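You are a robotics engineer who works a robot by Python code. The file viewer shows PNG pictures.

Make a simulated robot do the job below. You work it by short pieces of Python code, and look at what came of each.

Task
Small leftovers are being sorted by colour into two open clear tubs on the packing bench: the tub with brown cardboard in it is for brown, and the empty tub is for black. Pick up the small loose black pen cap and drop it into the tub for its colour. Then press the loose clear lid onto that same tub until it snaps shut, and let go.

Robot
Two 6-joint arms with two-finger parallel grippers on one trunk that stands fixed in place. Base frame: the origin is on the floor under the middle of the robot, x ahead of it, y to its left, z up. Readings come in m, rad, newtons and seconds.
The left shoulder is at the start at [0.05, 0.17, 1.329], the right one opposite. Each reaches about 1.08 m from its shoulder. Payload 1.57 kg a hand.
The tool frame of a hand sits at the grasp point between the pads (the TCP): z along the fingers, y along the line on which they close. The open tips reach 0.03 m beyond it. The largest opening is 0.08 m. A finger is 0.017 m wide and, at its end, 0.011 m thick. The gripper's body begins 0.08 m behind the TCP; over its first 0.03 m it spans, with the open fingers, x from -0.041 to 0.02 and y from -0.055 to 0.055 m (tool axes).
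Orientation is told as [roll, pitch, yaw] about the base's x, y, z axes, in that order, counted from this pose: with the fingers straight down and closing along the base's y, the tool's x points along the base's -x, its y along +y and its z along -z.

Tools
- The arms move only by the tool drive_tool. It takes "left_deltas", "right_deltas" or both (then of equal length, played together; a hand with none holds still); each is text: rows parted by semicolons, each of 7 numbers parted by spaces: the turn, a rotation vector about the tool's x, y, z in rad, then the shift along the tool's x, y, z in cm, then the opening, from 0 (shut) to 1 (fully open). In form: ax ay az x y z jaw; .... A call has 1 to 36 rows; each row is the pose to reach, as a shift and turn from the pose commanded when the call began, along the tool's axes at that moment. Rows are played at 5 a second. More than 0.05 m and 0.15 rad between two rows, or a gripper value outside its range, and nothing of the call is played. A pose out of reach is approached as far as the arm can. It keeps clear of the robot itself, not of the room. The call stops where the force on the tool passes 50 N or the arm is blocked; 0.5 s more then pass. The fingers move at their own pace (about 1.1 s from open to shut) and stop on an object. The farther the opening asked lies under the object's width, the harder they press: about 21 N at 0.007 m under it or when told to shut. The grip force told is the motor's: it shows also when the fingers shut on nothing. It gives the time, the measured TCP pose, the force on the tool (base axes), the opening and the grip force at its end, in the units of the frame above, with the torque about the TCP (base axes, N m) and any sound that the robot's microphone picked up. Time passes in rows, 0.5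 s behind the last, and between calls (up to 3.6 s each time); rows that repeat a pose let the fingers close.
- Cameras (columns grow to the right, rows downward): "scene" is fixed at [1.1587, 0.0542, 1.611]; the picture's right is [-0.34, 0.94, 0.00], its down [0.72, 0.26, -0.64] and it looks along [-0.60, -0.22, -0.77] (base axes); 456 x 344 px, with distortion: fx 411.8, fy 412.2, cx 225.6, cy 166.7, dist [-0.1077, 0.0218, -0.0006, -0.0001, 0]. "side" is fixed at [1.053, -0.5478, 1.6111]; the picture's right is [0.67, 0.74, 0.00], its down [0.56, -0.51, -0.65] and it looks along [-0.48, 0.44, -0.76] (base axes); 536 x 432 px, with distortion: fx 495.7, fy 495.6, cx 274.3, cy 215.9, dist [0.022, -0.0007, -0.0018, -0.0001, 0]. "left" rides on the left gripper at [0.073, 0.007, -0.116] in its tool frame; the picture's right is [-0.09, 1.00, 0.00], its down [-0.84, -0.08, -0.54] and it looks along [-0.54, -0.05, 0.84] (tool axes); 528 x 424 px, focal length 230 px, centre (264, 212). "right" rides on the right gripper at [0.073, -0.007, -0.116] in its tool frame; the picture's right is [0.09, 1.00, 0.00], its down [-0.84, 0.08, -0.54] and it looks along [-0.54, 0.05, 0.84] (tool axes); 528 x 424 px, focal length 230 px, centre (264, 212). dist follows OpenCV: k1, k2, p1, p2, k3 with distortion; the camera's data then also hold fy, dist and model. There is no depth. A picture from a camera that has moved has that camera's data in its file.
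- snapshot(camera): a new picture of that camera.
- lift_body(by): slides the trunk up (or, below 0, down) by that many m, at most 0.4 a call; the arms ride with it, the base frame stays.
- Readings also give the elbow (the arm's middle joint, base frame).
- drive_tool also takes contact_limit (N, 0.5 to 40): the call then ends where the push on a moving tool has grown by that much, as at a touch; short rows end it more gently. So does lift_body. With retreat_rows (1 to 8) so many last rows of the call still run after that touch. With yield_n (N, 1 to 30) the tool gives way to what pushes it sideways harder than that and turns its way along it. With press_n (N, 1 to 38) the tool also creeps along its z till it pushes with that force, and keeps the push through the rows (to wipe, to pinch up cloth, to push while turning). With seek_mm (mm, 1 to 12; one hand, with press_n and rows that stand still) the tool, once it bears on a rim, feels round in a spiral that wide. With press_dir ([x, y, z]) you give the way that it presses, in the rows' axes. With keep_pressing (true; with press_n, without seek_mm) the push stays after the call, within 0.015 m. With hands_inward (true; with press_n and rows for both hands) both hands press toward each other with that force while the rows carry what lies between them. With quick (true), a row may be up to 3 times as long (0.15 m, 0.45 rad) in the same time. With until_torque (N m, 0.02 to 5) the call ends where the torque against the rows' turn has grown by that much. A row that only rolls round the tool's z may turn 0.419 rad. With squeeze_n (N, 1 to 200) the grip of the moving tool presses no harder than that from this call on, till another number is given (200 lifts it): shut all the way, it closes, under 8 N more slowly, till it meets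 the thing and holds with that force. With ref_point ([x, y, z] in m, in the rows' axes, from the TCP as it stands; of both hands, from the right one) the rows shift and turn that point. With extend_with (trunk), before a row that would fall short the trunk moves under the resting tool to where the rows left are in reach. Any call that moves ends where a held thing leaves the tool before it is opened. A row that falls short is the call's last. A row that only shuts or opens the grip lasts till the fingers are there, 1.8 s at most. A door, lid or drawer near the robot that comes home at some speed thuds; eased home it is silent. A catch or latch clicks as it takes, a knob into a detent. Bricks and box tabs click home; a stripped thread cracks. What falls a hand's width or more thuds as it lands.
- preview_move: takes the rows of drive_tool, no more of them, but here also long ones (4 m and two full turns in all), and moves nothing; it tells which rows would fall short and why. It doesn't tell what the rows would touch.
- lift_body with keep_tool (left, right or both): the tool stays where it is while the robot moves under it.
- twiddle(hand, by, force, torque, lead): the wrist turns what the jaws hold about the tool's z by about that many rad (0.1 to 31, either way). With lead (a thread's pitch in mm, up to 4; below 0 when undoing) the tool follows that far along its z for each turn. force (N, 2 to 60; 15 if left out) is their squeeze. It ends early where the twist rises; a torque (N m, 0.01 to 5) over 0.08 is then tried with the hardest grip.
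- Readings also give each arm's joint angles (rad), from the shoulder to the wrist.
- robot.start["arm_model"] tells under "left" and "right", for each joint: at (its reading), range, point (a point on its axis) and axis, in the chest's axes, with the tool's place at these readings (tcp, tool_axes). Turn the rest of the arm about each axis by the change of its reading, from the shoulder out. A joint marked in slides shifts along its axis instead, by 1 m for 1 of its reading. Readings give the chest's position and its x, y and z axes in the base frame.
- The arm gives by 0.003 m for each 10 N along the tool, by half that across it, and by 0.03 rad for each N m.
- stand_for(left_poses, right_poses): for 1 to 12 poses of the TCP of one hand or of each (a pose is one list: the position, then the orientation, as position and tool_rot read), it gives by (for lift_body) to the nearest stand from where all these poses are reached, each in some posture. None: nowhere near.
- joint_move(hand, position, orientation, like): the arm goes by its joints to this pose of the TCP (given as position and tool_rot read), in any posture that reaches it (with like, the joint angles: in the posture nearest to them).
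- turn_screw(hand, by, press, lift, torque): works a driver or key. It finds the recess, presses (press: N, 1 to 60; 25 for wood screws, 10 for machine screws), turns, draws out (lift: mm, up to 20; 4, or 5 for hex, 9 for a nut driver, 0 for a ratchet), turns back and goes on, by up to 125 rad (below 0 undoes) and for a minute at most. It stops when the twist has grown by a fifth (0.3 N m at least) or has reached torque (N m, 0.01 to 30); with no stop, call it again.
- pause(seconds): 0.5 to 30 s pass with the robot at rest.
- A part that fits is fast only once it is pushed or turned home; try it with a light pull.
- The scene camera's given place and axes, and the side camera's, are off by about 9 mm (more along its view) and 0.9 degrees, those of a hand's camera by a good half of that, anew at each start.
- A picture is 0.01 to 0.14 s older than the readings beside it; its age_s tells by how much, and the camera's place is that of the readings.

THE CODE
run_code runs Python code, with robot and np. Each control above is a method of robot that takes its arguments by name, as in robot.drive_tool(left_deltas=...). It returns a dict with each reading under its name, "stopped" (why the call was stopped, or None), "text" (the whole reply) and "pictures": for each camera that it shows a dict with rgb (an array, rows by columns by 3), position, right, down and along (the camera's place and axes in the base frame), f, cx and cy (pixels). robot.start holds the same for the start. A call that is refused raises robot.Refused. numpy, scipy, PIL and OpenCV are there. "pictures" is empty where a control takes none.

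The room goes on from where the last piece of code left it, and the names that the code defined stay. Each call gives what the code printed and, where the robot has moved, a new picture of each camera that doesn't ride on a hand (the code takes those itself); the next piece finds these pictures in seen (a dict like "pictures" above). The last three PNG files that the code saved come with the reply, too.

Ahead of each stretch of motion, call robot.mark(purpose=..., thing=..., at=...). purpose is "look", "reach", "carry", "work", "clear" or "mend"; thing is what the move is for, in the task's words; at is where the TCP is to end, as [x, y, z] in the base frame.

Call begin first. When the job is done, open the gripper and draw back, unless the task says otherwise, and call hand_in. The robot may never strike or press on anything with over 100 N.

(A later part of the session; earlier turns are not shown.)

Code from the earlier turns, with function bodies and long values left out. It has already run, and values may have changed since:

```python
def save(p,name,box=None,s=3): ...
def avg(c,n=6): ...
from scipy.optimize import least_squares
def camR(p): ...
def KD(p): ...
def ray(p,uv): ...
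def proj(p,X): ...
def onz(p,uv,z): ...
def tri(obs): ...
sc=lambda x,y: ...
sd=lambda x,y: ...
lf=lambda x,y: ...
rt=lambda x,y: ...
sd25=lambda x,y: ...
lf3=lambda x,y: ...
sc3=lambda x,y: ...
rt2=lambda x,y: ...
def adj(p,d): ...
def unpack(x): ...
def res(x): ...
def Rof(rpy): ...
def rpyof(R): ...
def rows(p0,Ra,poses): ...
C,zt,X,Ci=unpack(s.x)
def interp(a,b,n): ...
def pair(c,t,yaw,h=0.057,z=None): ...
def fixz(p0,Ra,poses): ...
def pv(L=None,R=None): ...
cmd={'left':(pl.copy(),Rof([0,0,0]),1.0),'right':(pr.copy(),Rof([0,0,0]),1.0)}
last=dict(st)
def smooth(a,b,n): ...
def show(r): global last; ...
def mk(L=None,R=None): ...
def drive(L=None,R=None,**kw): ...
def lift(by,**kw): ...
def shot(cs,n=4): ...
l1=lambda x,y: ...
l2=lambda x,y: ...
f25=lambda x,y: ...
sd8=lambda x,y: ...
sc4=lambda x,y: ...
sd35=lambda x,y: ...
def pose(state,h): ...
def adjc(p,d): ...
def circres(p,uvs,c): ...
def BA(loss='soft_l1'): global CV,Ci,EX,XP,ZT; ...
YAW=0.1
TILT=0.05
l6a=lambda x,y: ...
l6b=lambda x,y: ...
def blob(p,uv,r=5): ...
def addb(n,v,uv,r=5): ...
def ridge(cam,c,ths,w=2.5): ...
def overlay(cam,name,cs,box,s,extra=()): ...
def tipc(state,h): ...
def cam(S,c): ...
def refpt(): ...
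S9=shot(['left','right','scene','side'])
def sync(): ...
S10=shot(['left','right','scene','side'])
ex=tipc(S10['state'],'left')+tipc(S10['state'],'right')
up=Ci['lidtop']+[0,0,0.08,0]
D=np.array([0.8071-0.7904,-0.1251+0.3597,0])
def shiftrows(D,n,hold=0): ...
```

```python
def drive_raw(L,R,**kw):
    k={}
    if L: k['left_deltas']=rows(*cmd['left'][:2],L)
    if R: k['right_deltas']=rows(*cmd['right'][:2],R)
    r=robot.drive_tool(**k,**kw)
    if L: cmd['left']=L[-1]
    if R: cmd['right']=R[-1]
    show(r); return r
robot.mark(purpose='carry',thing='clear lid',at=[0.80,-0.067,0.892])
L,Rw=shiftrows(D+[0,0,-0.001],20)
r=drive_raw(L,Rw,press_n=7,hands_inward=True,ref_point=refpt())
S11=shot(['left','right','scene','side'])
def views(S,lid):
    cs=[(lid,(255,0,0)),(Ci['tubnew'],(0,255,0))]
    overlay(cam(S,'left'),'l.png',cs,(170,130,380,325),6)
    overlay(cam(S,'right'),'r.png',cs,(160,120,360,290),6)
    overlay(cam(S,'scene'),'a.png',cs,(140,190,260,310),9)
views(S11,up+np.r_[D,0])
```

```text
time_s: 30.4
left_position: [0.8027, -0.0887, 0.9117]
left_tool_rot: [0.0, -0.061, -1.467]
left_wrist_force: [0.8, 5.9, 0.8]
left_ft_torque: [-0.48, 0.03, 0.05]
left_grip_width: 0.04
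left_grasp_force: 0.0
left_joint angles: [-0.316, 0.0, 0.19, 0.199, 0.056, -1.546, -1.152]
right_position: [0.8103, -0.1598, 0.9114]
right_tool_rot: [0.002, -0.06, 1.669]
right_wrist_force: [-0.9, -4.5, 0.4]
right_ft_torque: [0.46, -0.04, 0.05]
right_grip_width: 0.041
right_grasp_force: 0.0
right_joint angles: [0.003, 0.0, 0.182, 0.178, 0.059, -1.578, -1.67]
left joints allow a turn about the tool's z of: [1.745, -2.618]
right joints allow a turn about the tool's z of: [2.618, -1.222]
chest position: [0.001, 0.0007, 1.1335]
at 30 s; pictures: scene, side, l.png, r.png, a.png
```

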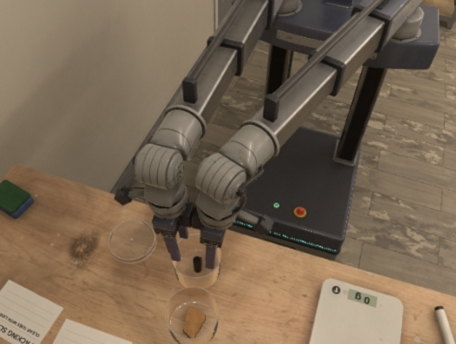

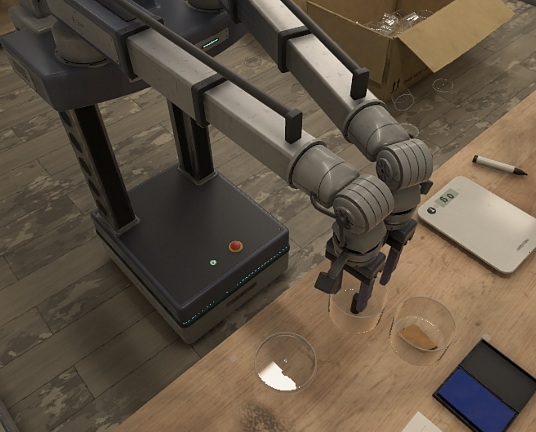

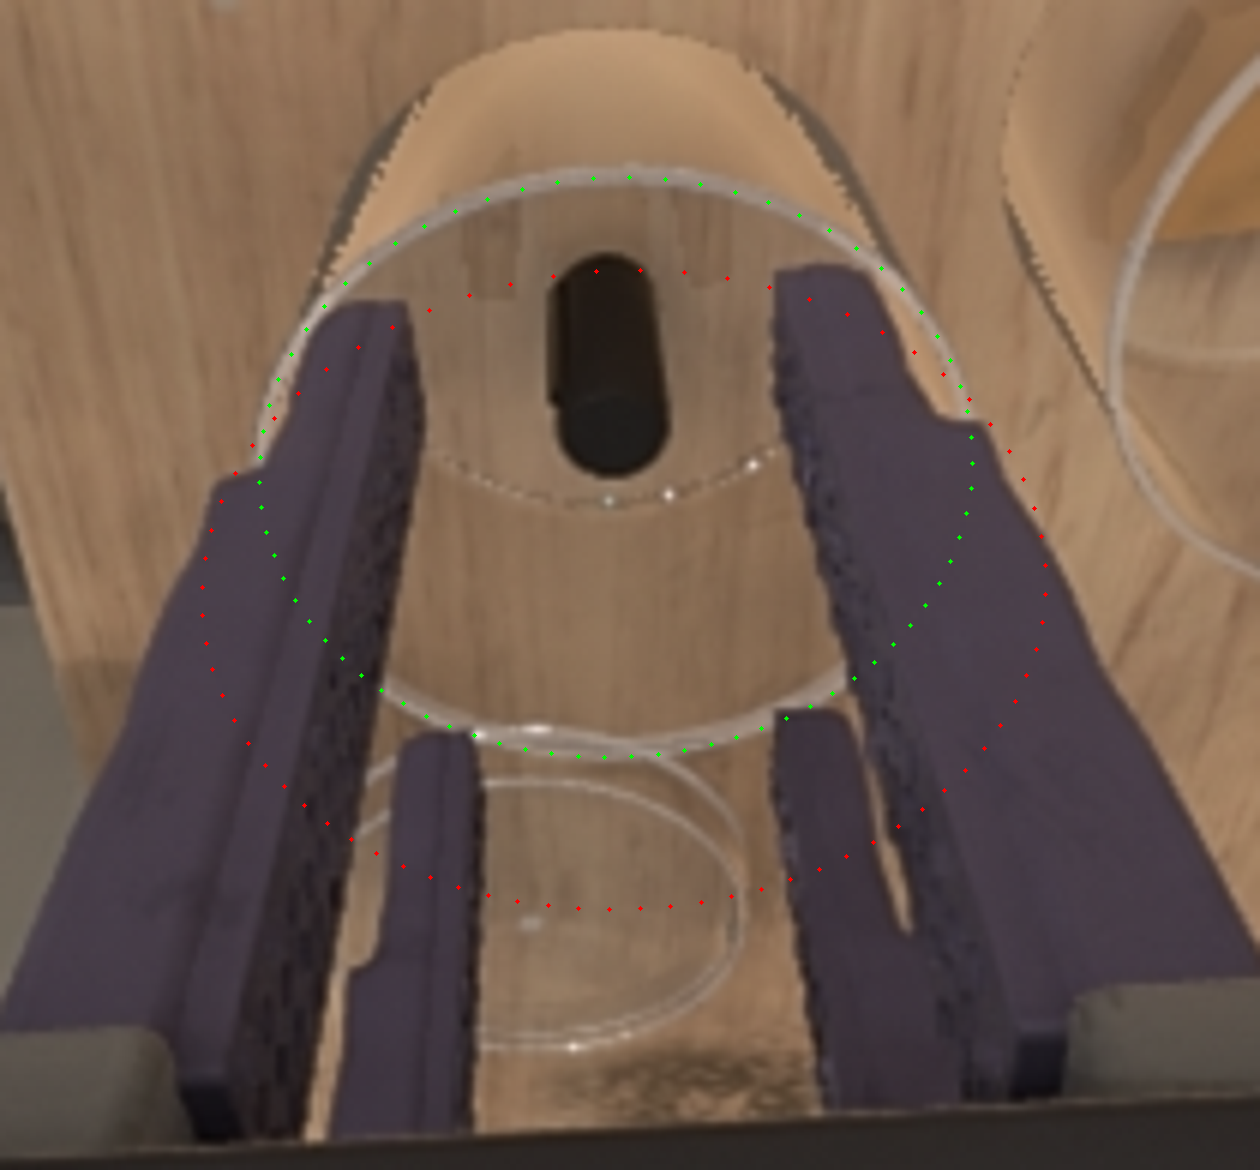

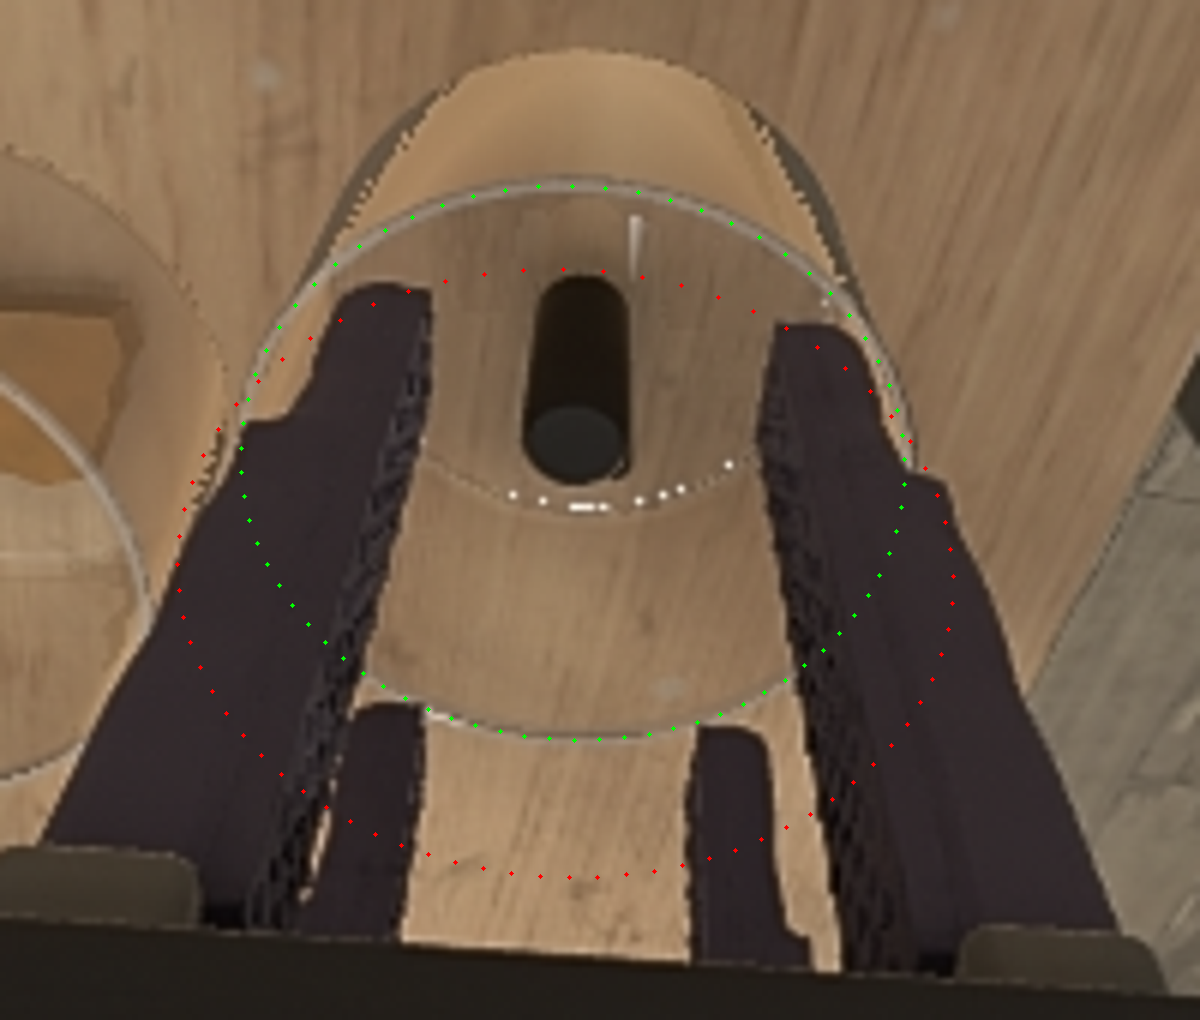

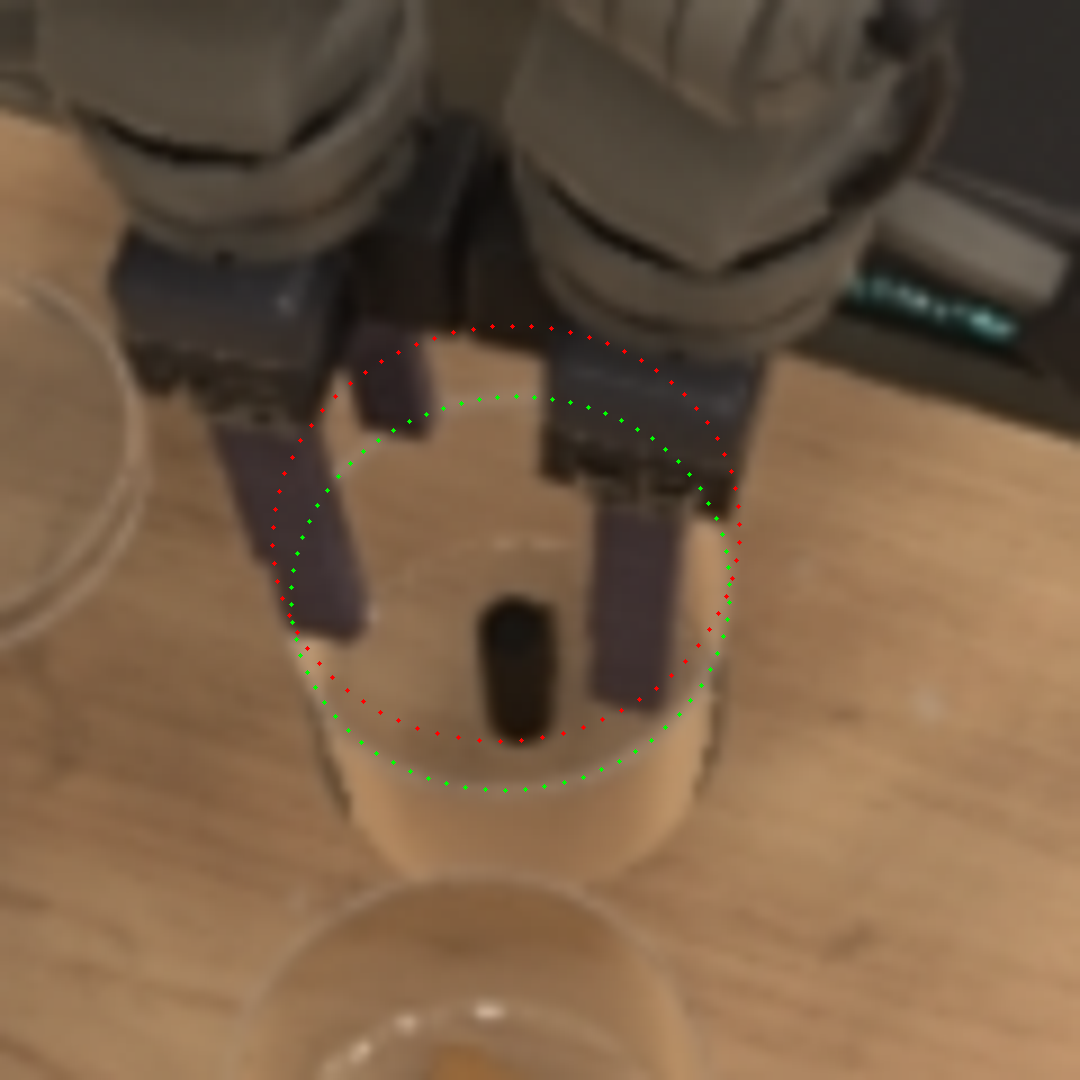

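```python
g=tri([(cam(S11,'scene'),np.array([131.,239.])),(cam(S11,'side'),np.array([285.5,360.5])),(cam(S11,'left'),np.array([170+530/6,130+923/6]))]);print(g)
def fitring(S,c0,cs,w=2.5,fix=(3,),it=3):
    c=np.array(c0,float); th=np.linspace(0,2*np.pi,72,endpoint=False); free=[i for i in range(4) if i not in fix]
    for k in range(it):
        O={n:ridge(cam(S,n),c,th,w if k==0 else 1.3) for n in cs}
        def f(x):
            d=c.copy(); d[free]=x
            return np.concatenate([circres(cam(S,n),O[n],d) for n in cs if len(O[n])])
        s=least_squares(f,c[free],loss='cauchy',f_scale=.5,x_scale=.001); c[free]=s.x
    print({n:len(O[n]) for n in cs},c,np.median(abs(s.fun))); return c
lid2=fitring(S11,[g[0][0],g[0][1],0.8122,0.0512],['scene','side','left'],fix=(2,3))
cs=[(lid2,(255,0,0)),(Ci['tubnew'],(0,255,0))]
overlay(cam(S11,'side'),'a.png',cs,(235,250,400,410),7)
save(S11['side'],'b.png',(245,322,325,402),13)
overlay(cam(S11,'left'),'l.png',cs,(210,230,320,325),10)
```

```text
(array([ 0.7945, -0.2893,  0.8109]), [array([0.6, 0.1]), array([-0.4,  0.3]), array([0.3, 0.5])])
{'scene': 30, 'side': 58, 'left': 42} [ 0.7943 -0.288   0.8122  0.0512] 0.23782599414484157
at 30 s; pictures: a.png, b.png, l.png
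```

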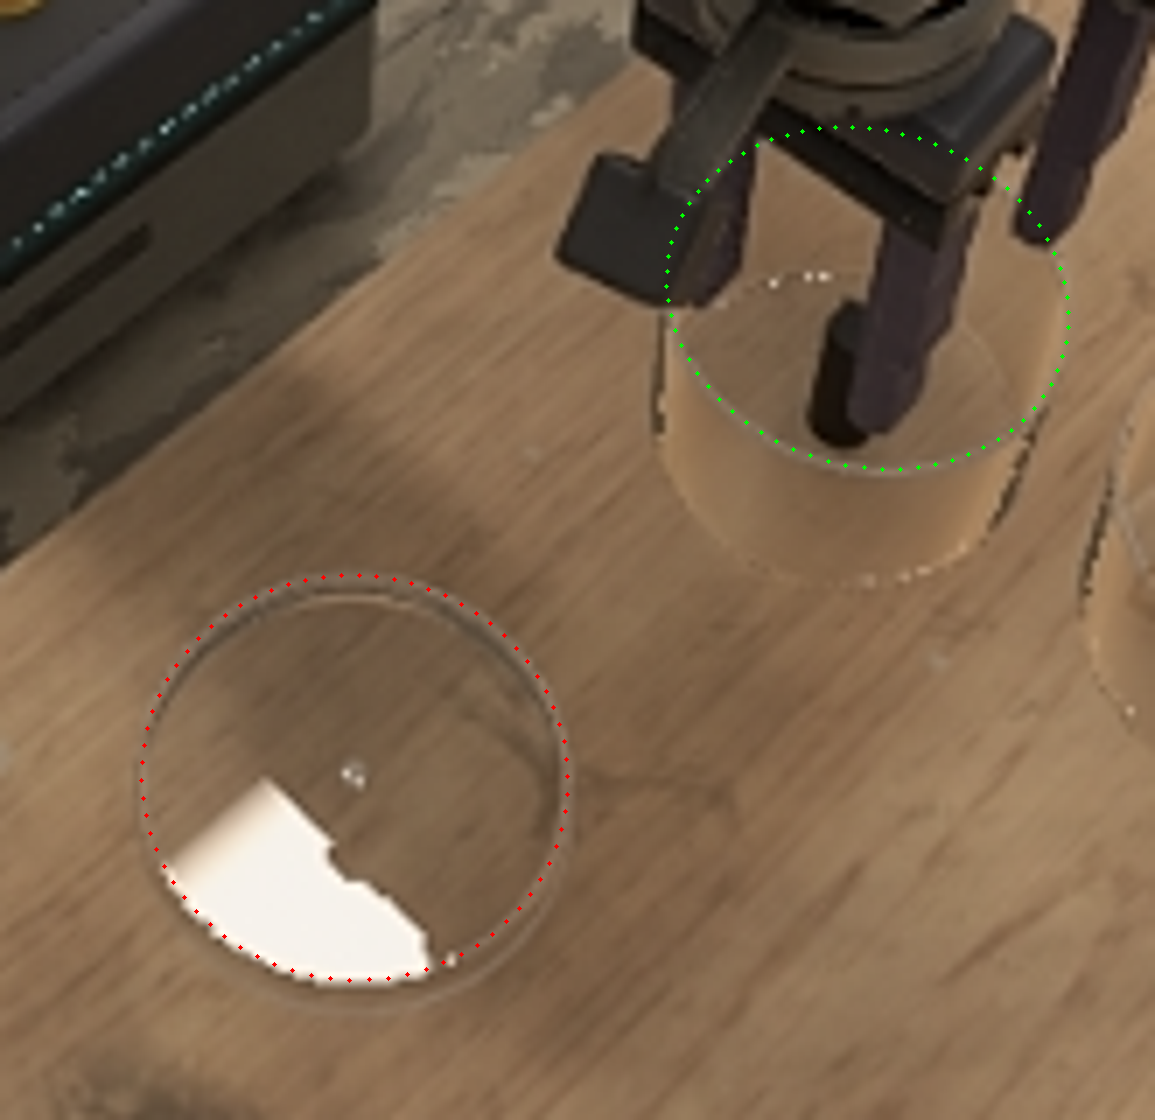

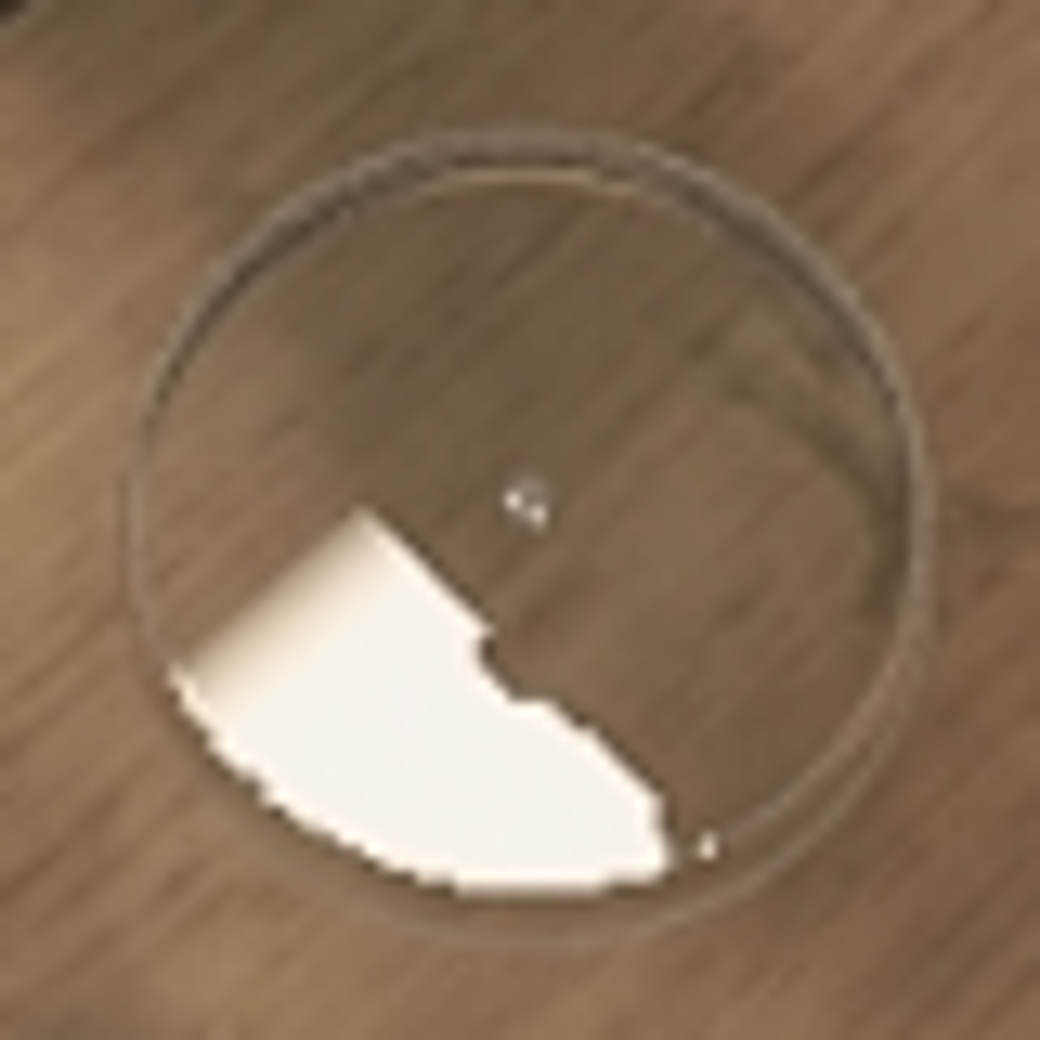

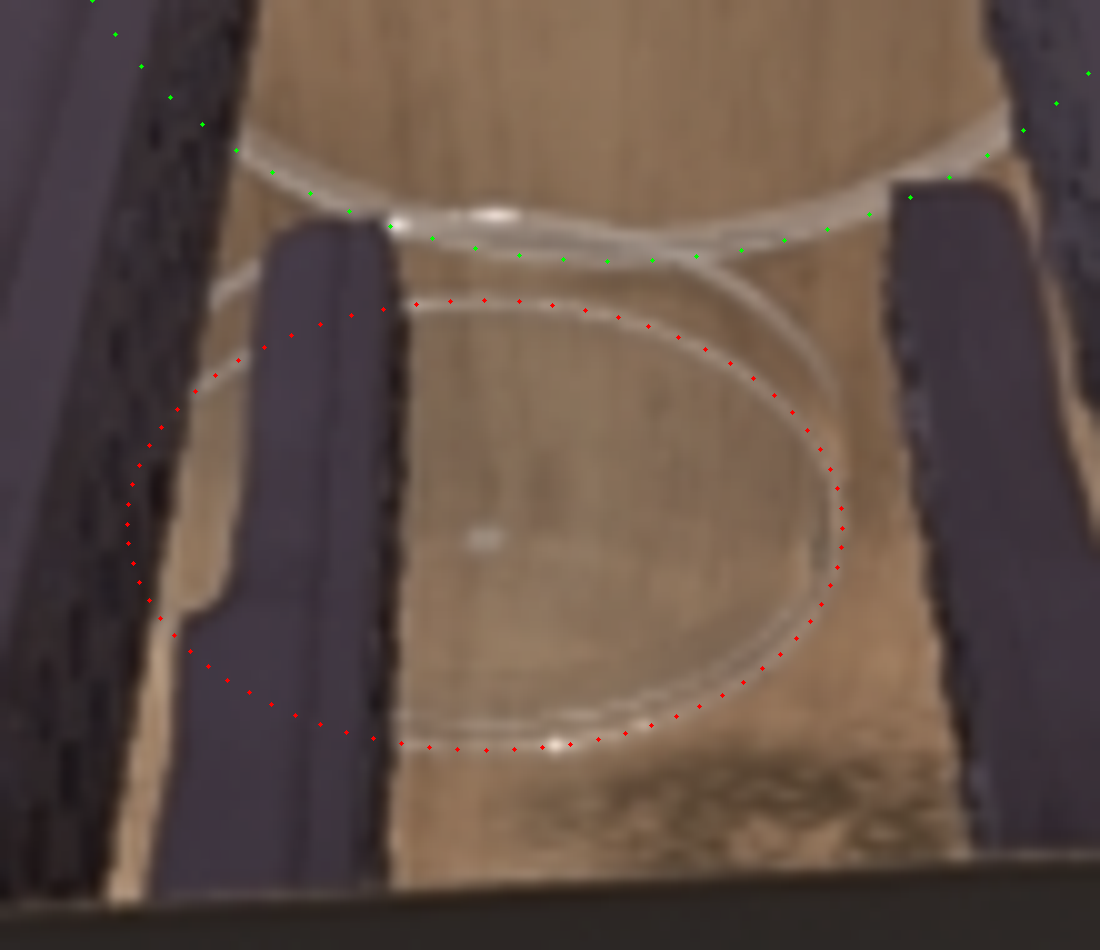

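```python
sync()
n=np.array([-np.sin(YAW),np.cos(YAW),0])
cmd['left']=(cmd['left'][0]-0.001*n,)+cmd['left'][1:]; cmd['right']=(cmd['right'][0]+0.001*n,)+cmd['right'][1:]
lidc=np.array([0.7943,-0.2883])
a=pair(lidc,TILT,YAW,h=0.066)
L=[cmd['left']]*2+smooth(cmd['left'],a[0],8);Rw=smooth(cmd['right'],a[1],10)
k,_=mk(L,Rw);t=robot.preview_move(**k)['text'];print(t)
k,_=mk(None,Rw);t2=robot.preview_move(**k)['text'];print(t2)
if 'every row' in t2:
    robot.mark(purpose='mend',thing='clear lid',at=[float(a[0][0][0]),float(a[0][0][1]),0.831])
    drive(L=L,R=Rw)
    S12=shot(['left','right','scene','side'])
    lid2=fitring(S12,lid2,['left'],w=1.5,fix=(2,3)); fitring(S12,lid2,['right'],w=1.5,fix=(2,3))
    ex=[q+[0,0,-0.08] for q in tipc(S12['state'],'left')+tipc(S12['state'],'right')]
    overlay(cam(S12,'left'),'l.png',[(lid2,(255,0,0))],(200,140,350,325),6,ex)
    overlay(cam(S12,'right'),'r.png',[(lid2,(255,0,0))],(190,135,330,255),7,ex)
```

```text
every row is in reach
every row is in reach
time_s: 32.6
left_position: [0.7881, -0.2183, 0.9118]
left_tool_rot: [0.002, -0.048, -1.47]
left_wrist_force: [0.6, -0.9, 0.0]
left_ft_torque: [-0.01, 0.0, 0.03]
left_grip_width: 0.04
left_grasp_force: 0.1
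left_joint angles: [-0.475, 0.0, 0.209, 0.218, 0.04, -1.541, -0.995]
right_position: [0.8016, -0.3352, 0.9106]
right_tool_rot: [0.004, -0.053, 1.669]
right_wrist_force: [0.5, 0.5, 0.5]
right_ft_torque: [-0.02, -0.03, 0.02]
right_grip_width: 0.041
right_grasp_force: 0.1
right_joint angles: [0.23, 0.0, 0.187, 0.185, 0.049, -1.588, -1.899]
right hand out of reach, approached as far as the arm can: row 9 (row 9: the arm can't take that pose from this posture; short by 0.014 m and 0.0 rad)
left joints allow a turn about the tool's z of: [1.92, -3.84]
right joints allow a turn about the tool's z of: [4.887, -1.047]
chest position: [0.0009, 0.0002, 1.1333]
{'left': 36} [ 0.7944 -0.2888  0.8122  0.0512] 0.07939857453338475
{'right': 52} [ 0.795  -0.287   0.8122  0.0512] 0.07719734641833083
at 33 s; pictures: scene, side, l.png, r.png
```

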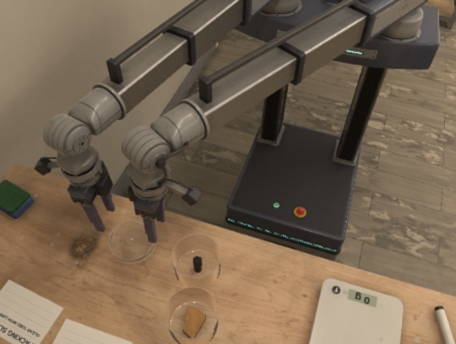

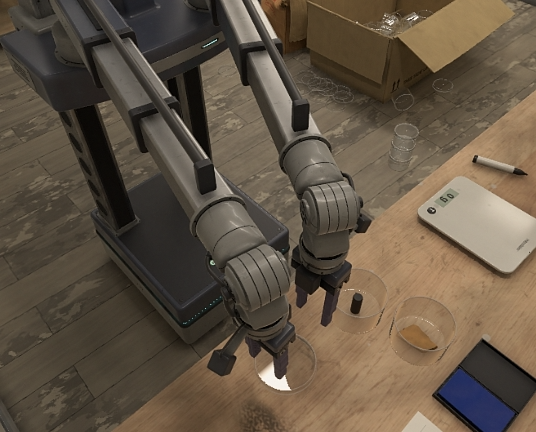

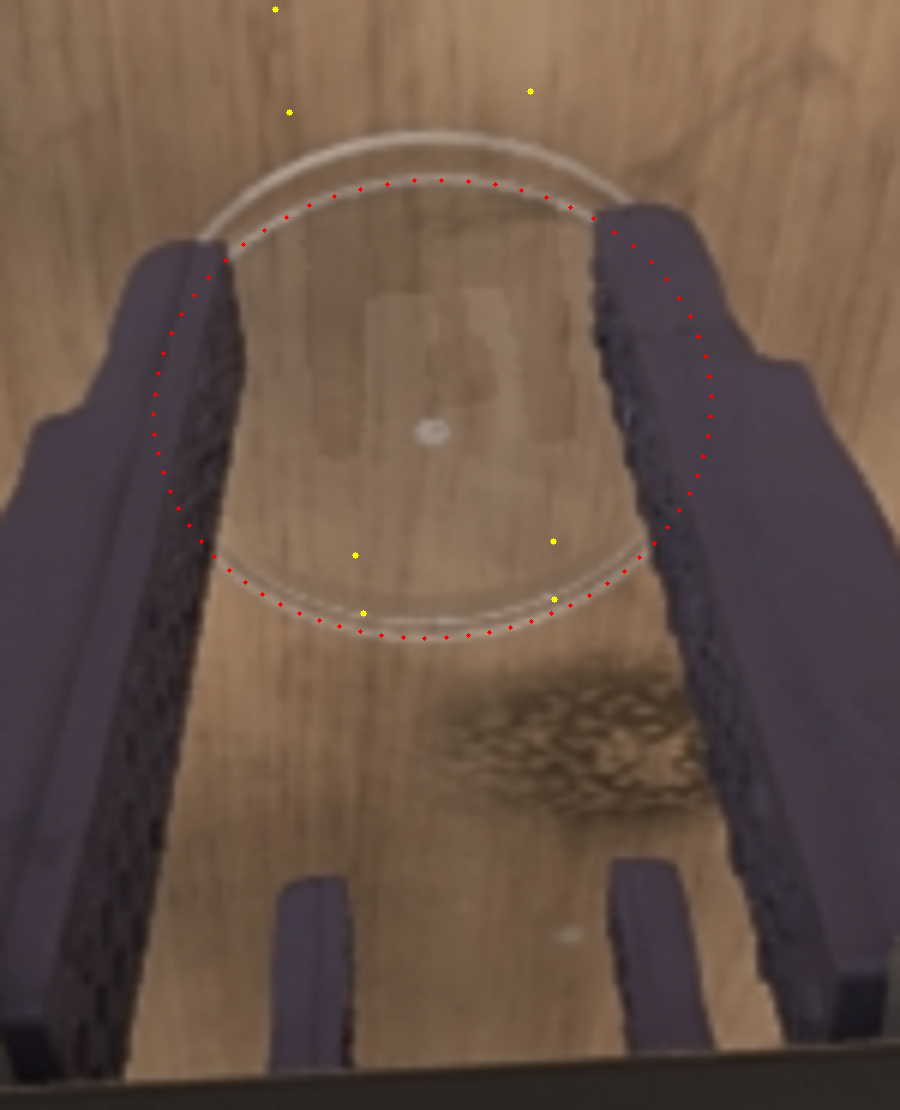

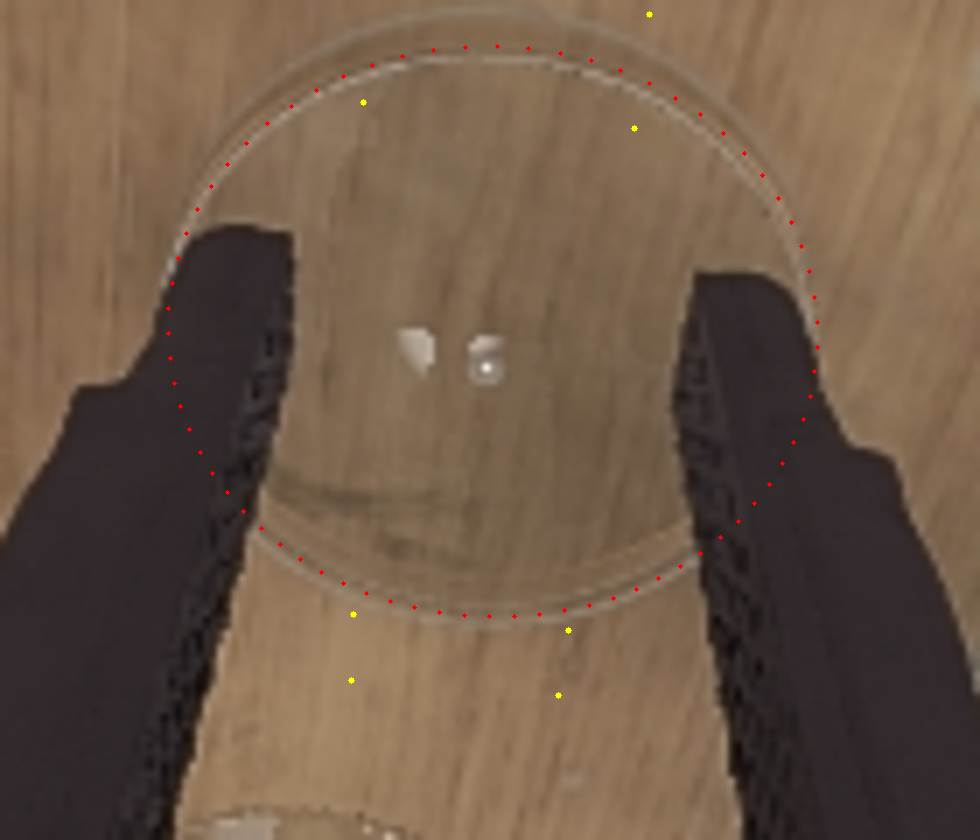

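```python
sync()
def window(h,d,n=6,dzs=np.arange(-0.005,0.00501,0.0005)):
    s=''
    for dz in dzs:
        Q=[(cmd[h][0]+np.array([d[0]*u,d[1]*u,dz*min(1,u*1.0)]),cmd[h][1],cmd[h][2]) for u in np.arange(1,n+1)/n]
        t=robot.preview_move(**{h+'_deltas':rows(*cmd[h][:2],Q)})['text']
        s+=('O' if abs(dz)<1e-6 else 'o') if 'every row' in t else ('X' if abs(dz)<1e-6 else '.')
    return s
for h in ['left','right']:
    for d in [(0,0),(0,-0.02),(0,0.02),(0,0.16) if h=='left' else (0,-0.16),(-0.1,0)]:
        print(h,d,window(h,d))
```

```text
left (0, 0) .......oooOoooooooo..
left (0, -0.02) ........ooOooooooo...
left (0, 0.02) ........ooOooooooo...
left (0, 0.16) .........oOoooooooo..
left (-0.1, 0) .........oOoooooooo..
right (0, 0) ..ooooooooOooo.......
right (0, -0.02) ...oooooooOoo........
right (0, 0.02) ...oooooooOoo........
right (0, -0.16) ....ooooooOooo.......
right (-0.1, 0) ....ooooooOooo.......
at 33 s; pictures: scene, side
```

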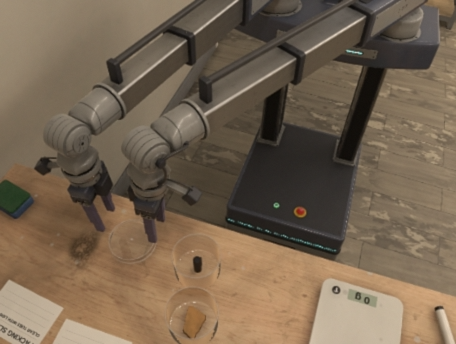

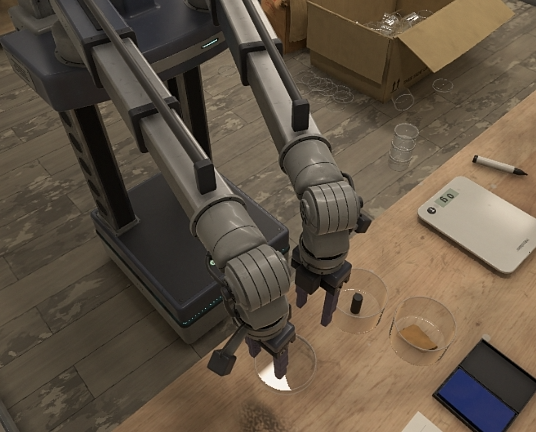

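```python
lidc=np.array([0.7945,-0.2885])
a=pair(lidc,TILT,YAW,h=0.066)
tl=(np.r_[a[0][0][:2],cmd['left'][0][2]+0.00125],a[0][1],.5); tr=(np.r_[a[1][0][:2],cmd['right'][0][2]-0.00125],a[1][1],.5)
robot.mark(purpose='mend',thing='clear lid',at=[float(a[0][0][0]),float(a[0][0][1]),0.831])
r=drive_raw(smooth(cmd['left'],tl,2),smooth(cmd['right'],tr,2))
print(tl[0],tr[0])
for h in ['left','right']:
    for d in [(0,0),(-0.1,0)]: print(h,d,window(h,d))
S12=shot(['left','right','scene','side'])
ex=[q+[0,0,-0.08] for q in tipc(S12['state'],'left')+tipc(S12['state'],'right')]
overlay(cam(S12,'left'),'l.png',[(lid2,(255,0,0))],(200,130,350,325),5,ex)
```

```text
time_s: 33.4
left_position: [0.7872, -0.2237, 0.9109]
left_tool_rot: [0.002, -0.05, -1.47]
left_wrist_force: [0.5, 0.3, 0.2]
left_ft_torque: [0.01, 0.04, 0.01]
left_grip_width: 0.04
left_grasp_force: 0.1
left_joint angles: [-0.48, 0.0, 0.209, 0.218, 0.04, -1.541, -0.99]
right_position: [0.8006, -0.3533, 0.911]
right_tool_rot: [0.004, -0.053, 1.669]
right_wrist_force: [0.2, -0.5, 0.6]
right_ft_torque: [0.03, -0.03, 0.0]
right_grip_width: 0.041
right_grasp_force: 0.0
right_joint angles: [0.253, 0.0, 0.188, 0.187, 0.049, -1.588, -1.922]
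left joints allow a turn about the tool's z of: [1.92, -4.014]
right joints allow a turn about the tool's z of: [4.887, -1.047]
chest position: [0.0019, -0.0007, 1.1319]
[ 0.7879 -0.2228  0.9131] [ 0.8011 -0.3542  0.9093]
left (0, 0) .....oooooOoooooo....
left (-0.1, 0) ......ooooOooooo.....
right (0, 0) .....oooooOoooooo....
right (-0.1, 0) ......ooooOooooo.....
at 33 s; pictures: scene, side, l.png
```

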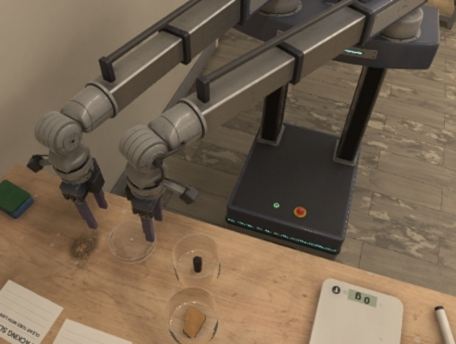

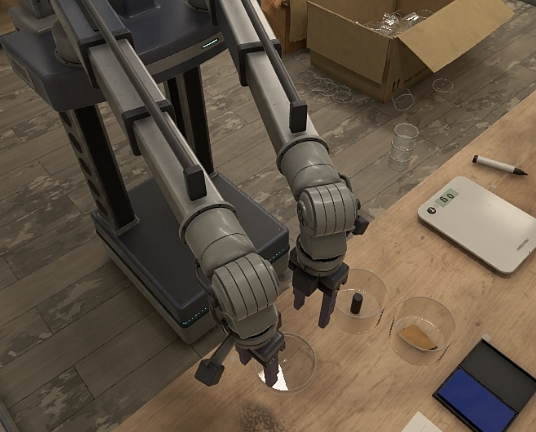

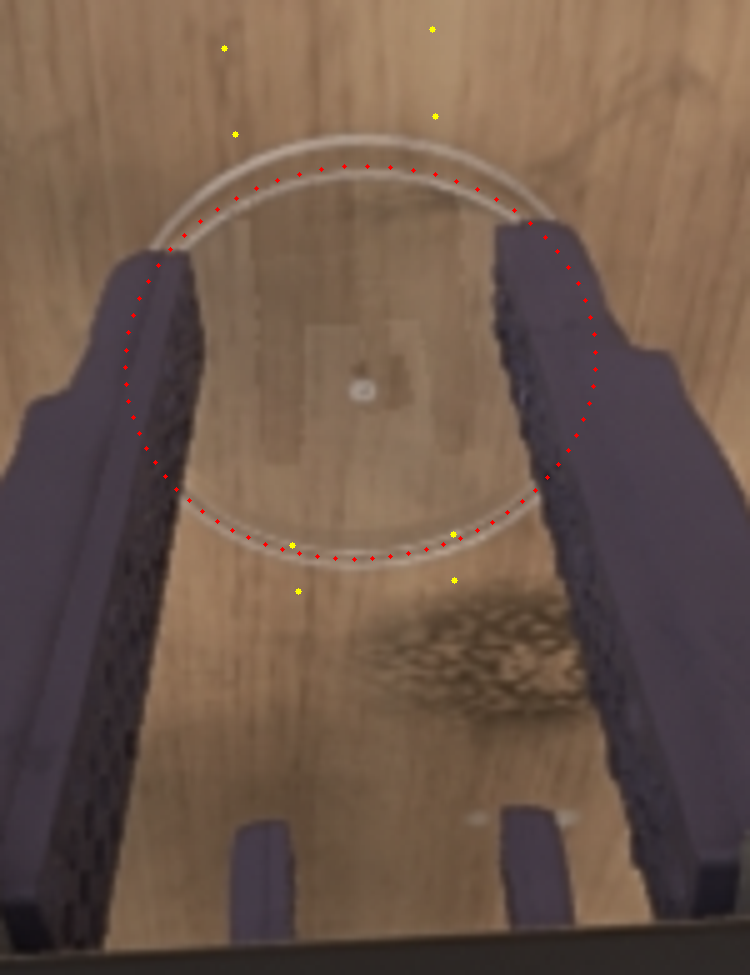

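```python
r=lift(-0.081)
assert not r['stopped'] and abs(r['left_wrist_force'][2])<2.5 and abs(r['right_wrist_force'][2])<2.5
sync()
z=(cmd['left'][0][2]+cmd['right'][0][2])/2
for h in cmd: cmd[h][0][2]=z
print(refpt())
robot.mark(purpose='mend',thing='clear lid',at=[0.7887,-0.2305,0.831])
r=drive_raw([cmd['left']]*10,[cmd['right']]*10,press_n=16,hands_inward=True,ref_point=refpt())
for h in ['left','right']:
    for d in [(0,0),(-0.05,0)]: print(h,d,window(h,d))
S13=shot(['left','right','scene','side'])
ex=tipc(S13['state'],'left')+tipc(S13['state'],'right')
overlay(cam(S13,'left'),'l.png',[(lid2,(255,0,0))],(190,150,360,325),6,ex)
overlay(cam(S13,'right'),'r.png',[(lid2,(255,0,0))],(180,145,340,290),6,ex)
```

```text
time_s: 34.9
left_position: [0.7868, -0.2236, 0.8313]
left_tool_rot: [0.002, -0.05, -1.47]
left_wrist_force: [-1.1, 0.6, 0.5]
left_ft_torque: [-0.03, -0.01, 0.0]
left_grip_width: 0.04
left_grasp_force: 0.1
left_joint angles: [-0.48, 0.0, 0.209, 0.218, 0.04, -1.541, -0.991]
right_position: [0.8013, -0.3528, 0.8308]
right_tool_rot: [0.001, -0.051, 1.668]
right_wrist_force: [0.2, 0.6, -0.8]
right_ft_torque: [0.01, 0.03, 0.01]
right_grip_width: 0.041
right_grasp_force: 0.1
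right_joint angles: [0.251, 0.0, 0.188, 0.187, 0.047, -1.588, -1.92]
chest position: [0.0008, -0.001, 1.0523]
[-0.06491982694691457, 0.0007645414828806063, 0.0032486990478679434]
time_s: 37.1
left_position: [0.7878, -0.2311, 0.8299]
left_tool_rot: [-0.002, -0.028, -1.472]
left_wrist_force: [-5.4, 15.0, 1.1]
left_mean force: [-4.41, 12.24, 1.06]
left_ft_torque: [0.43, 0.1, -0.13]
left_grip_width: 0.0407
left_grasp_force: 1.0
left_joint angles: [-0.49, 0.0, 0.213, 0.222, 0.024, -1.555, -0.981]
right_position: [0.801, -0.3457, 0.829]
right_tool_rot: [-0.002, -0.03, 1.658]
right_wrist_force: [5.8, -15.6, 0.3]
right_mean force: [4.31, -12.25, 0.18]
right_ft_torque: [-0.47, -0.16, -0.23]
right_grip_width: 0.042
right_grasp_force: 1.6
right_joint angles: [0.237, 0.0, 0.187, 0.185, 0.028, -1.576, -1.897]
left joints allow a turn about the tool's z of: [1.92, -3.84]
right joints allow a turn about the tool's z of: [4.887, -1.047]
chest position: [0.0005, -0.0009, 1.0521]
left (0, 0) .....oooooOoooooo....
left (-0.05, 0) ......ooooOooooo.....
right (0, 0) .....oooooOoooooo....
right (-0.05, 0) ......ooooOoooooo....
at 37 s; pictures: scene, side, l.png, r.png
```

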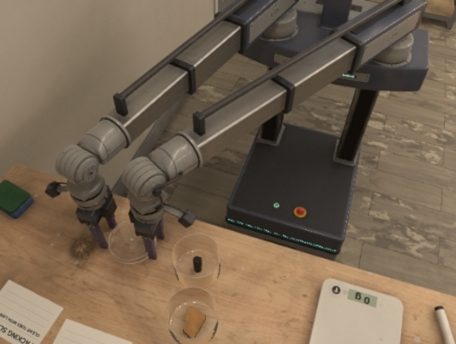

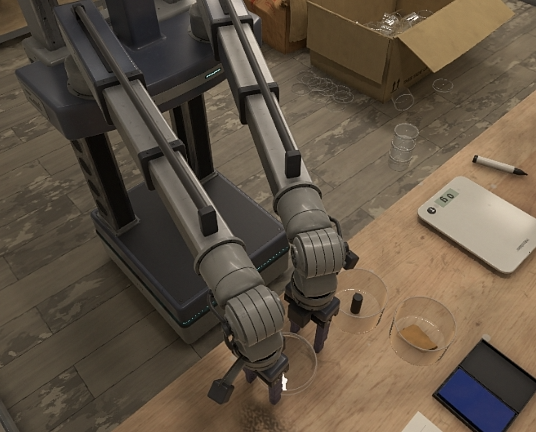

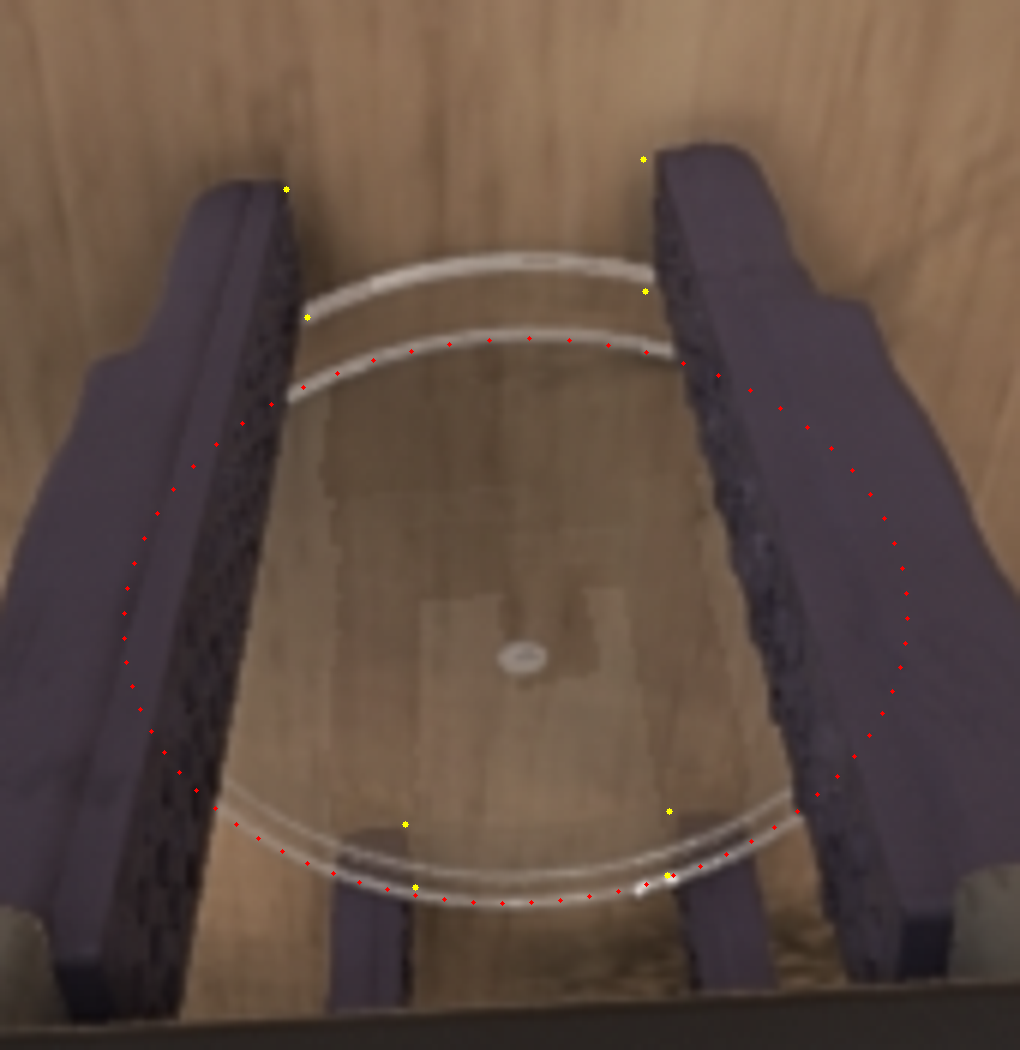

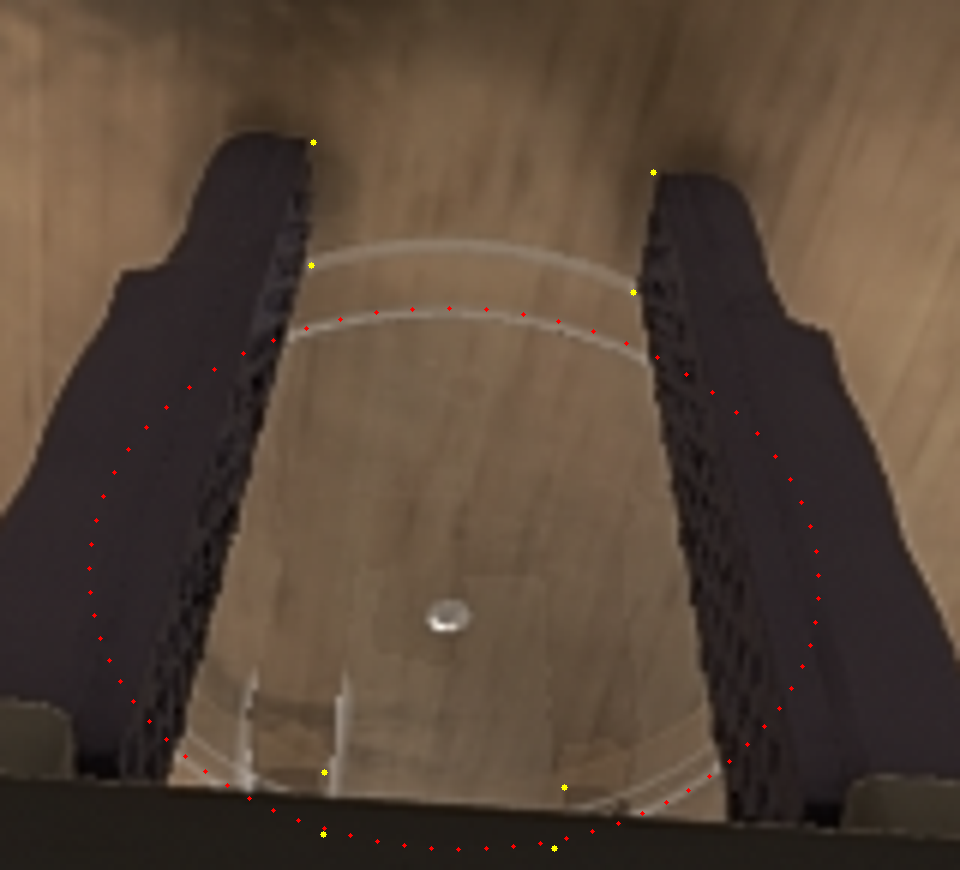

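```python
lidL=fitring(S13,lid2,['left'],w=2,fix=(2,3)); lidR=fitring(S13,lid2,['right'],w=2,fix=(2,3))
robot.mark(purpose='carry',thing='clear lid',at=[0.801,-0.0675,0.892])
r=lift(0.077)
assert not r['stopped'] and r['left_wrist_force'][1]>11
sync()
z=(cmd['left'][0][2]+cmd['right'][0][2])/2
for h in cmd: cmd[h][0][2]=z
c=(lidL+lidR)/2
D=np.array([0.8071-c[0],-0.1251-c[1],0.00025]);print(D)
v=np.minimum(np.minimum(np.arange(1,37),np.arange(36,0,-1))/5,1); us=np.cumsum(v)/v.sum()
L,Rw=[[(cmd[h][0]+u*D,cmd[h][1],cmd[h][2]) for u in us] for h in('left','right')]
t=robot.preview_move(left_deltas=rows(*cmd['left'][:2],L),right_deltas=rows(*cmd['right'][:2],Rw))['text'];print(t)
ws=[window(h,(0,0)) for h in cmd];print(ws)
assert 'every row' in t and all(w[6:16].count('.')==0 for w in ws)
r=drive_raw(L,Rw,press_n=16,hands_inward=True,ref_point=refpt())
S14=shot(['left','right','scene','side'])
up=np.array([0.8071,-0.1251,0.8122+0.077,0.0512])
views(S14,up)
```

```text
{'left': 27} [ 0.7952 -0.2884  0.8122  0.0512] 0.3014506703435572
{'right': 19} [ 0.7951 -0.2879  0.8122  0.0512] 0.07998698059228368
time_s: 38.6
left_position: [0.7868, -0.23, 0.907]
left_tool_rot: [-0.003, -0.028, -1.472]
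left_wrist_force: [-4.3, 16.5, 0.0]
left_ft_torque: [0.48, 0.14, -0.17]
left_grip_width: 0.0407
left_grasp_force: 1.2
left_joint angles: [-0.49, 0.0, 0.213, 0.222, 0.024, -1.557, -0.981]
right_position: [0.8008, -0.3471, 0.9063]
right_tool_rot: [-0.002, -0.029, 1.658]
right_wrist_force: [4.9, -15.7, 0.5]
right_ft_torque: [-0.51, -0.16, -0.21]
right_grip_width: 0.042
right_grasp_force: 2.0
right_joint angles: [0.237, 0.0, 0.187, 0.185, 0.028, -1.576, -1.895]
chest position: [0.0004, -0.0006, 1.128]
[0.0119 0.1631 0.0003]
every row is in reach
['.....oooooOoooooo....', '.....oooooOoooooo....']
time_s: 46.2
left_position: [0.7988, -0.0662, 0.908]
left_tool_rot: [-0.002, -0.028, -1.472]
left_wrist_force: [-4.7, 16.5, 0.2]
left_ft_torque: [0.5, 0.15, -0.13]
left_grip_width: 0.0407
left_grasp_force: 1.4
left_joint angles: [-0.298, 0.0, 0.187, 0.195, 0.026, -1.56, -1.171]
right_position: [0.8133, -0.1816, 0.908]
right_tool_rot: [-0.002, -0.029, 1.658]
right_wrist_force: [5.0, -16.0, -0.8]
right_ft_torque: [-0.5, -0.16, -0.19]
right_grip_width: 0.042
right_grasp_force: 2.4
right_joint angles: [0.024, 0.0, 0.182, 0.18, 0.028, -1.571, -1.682]
left joints allow a turn about the tool's z of: [1.745, -4.189]
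right joints allow a turn about the tool's z of: [4.712, -1.222]
chest position: [-0.0002, 0.0001, 1.1276]
at 46 s; pictures: scene, side, l.png, r.png, a.png
```

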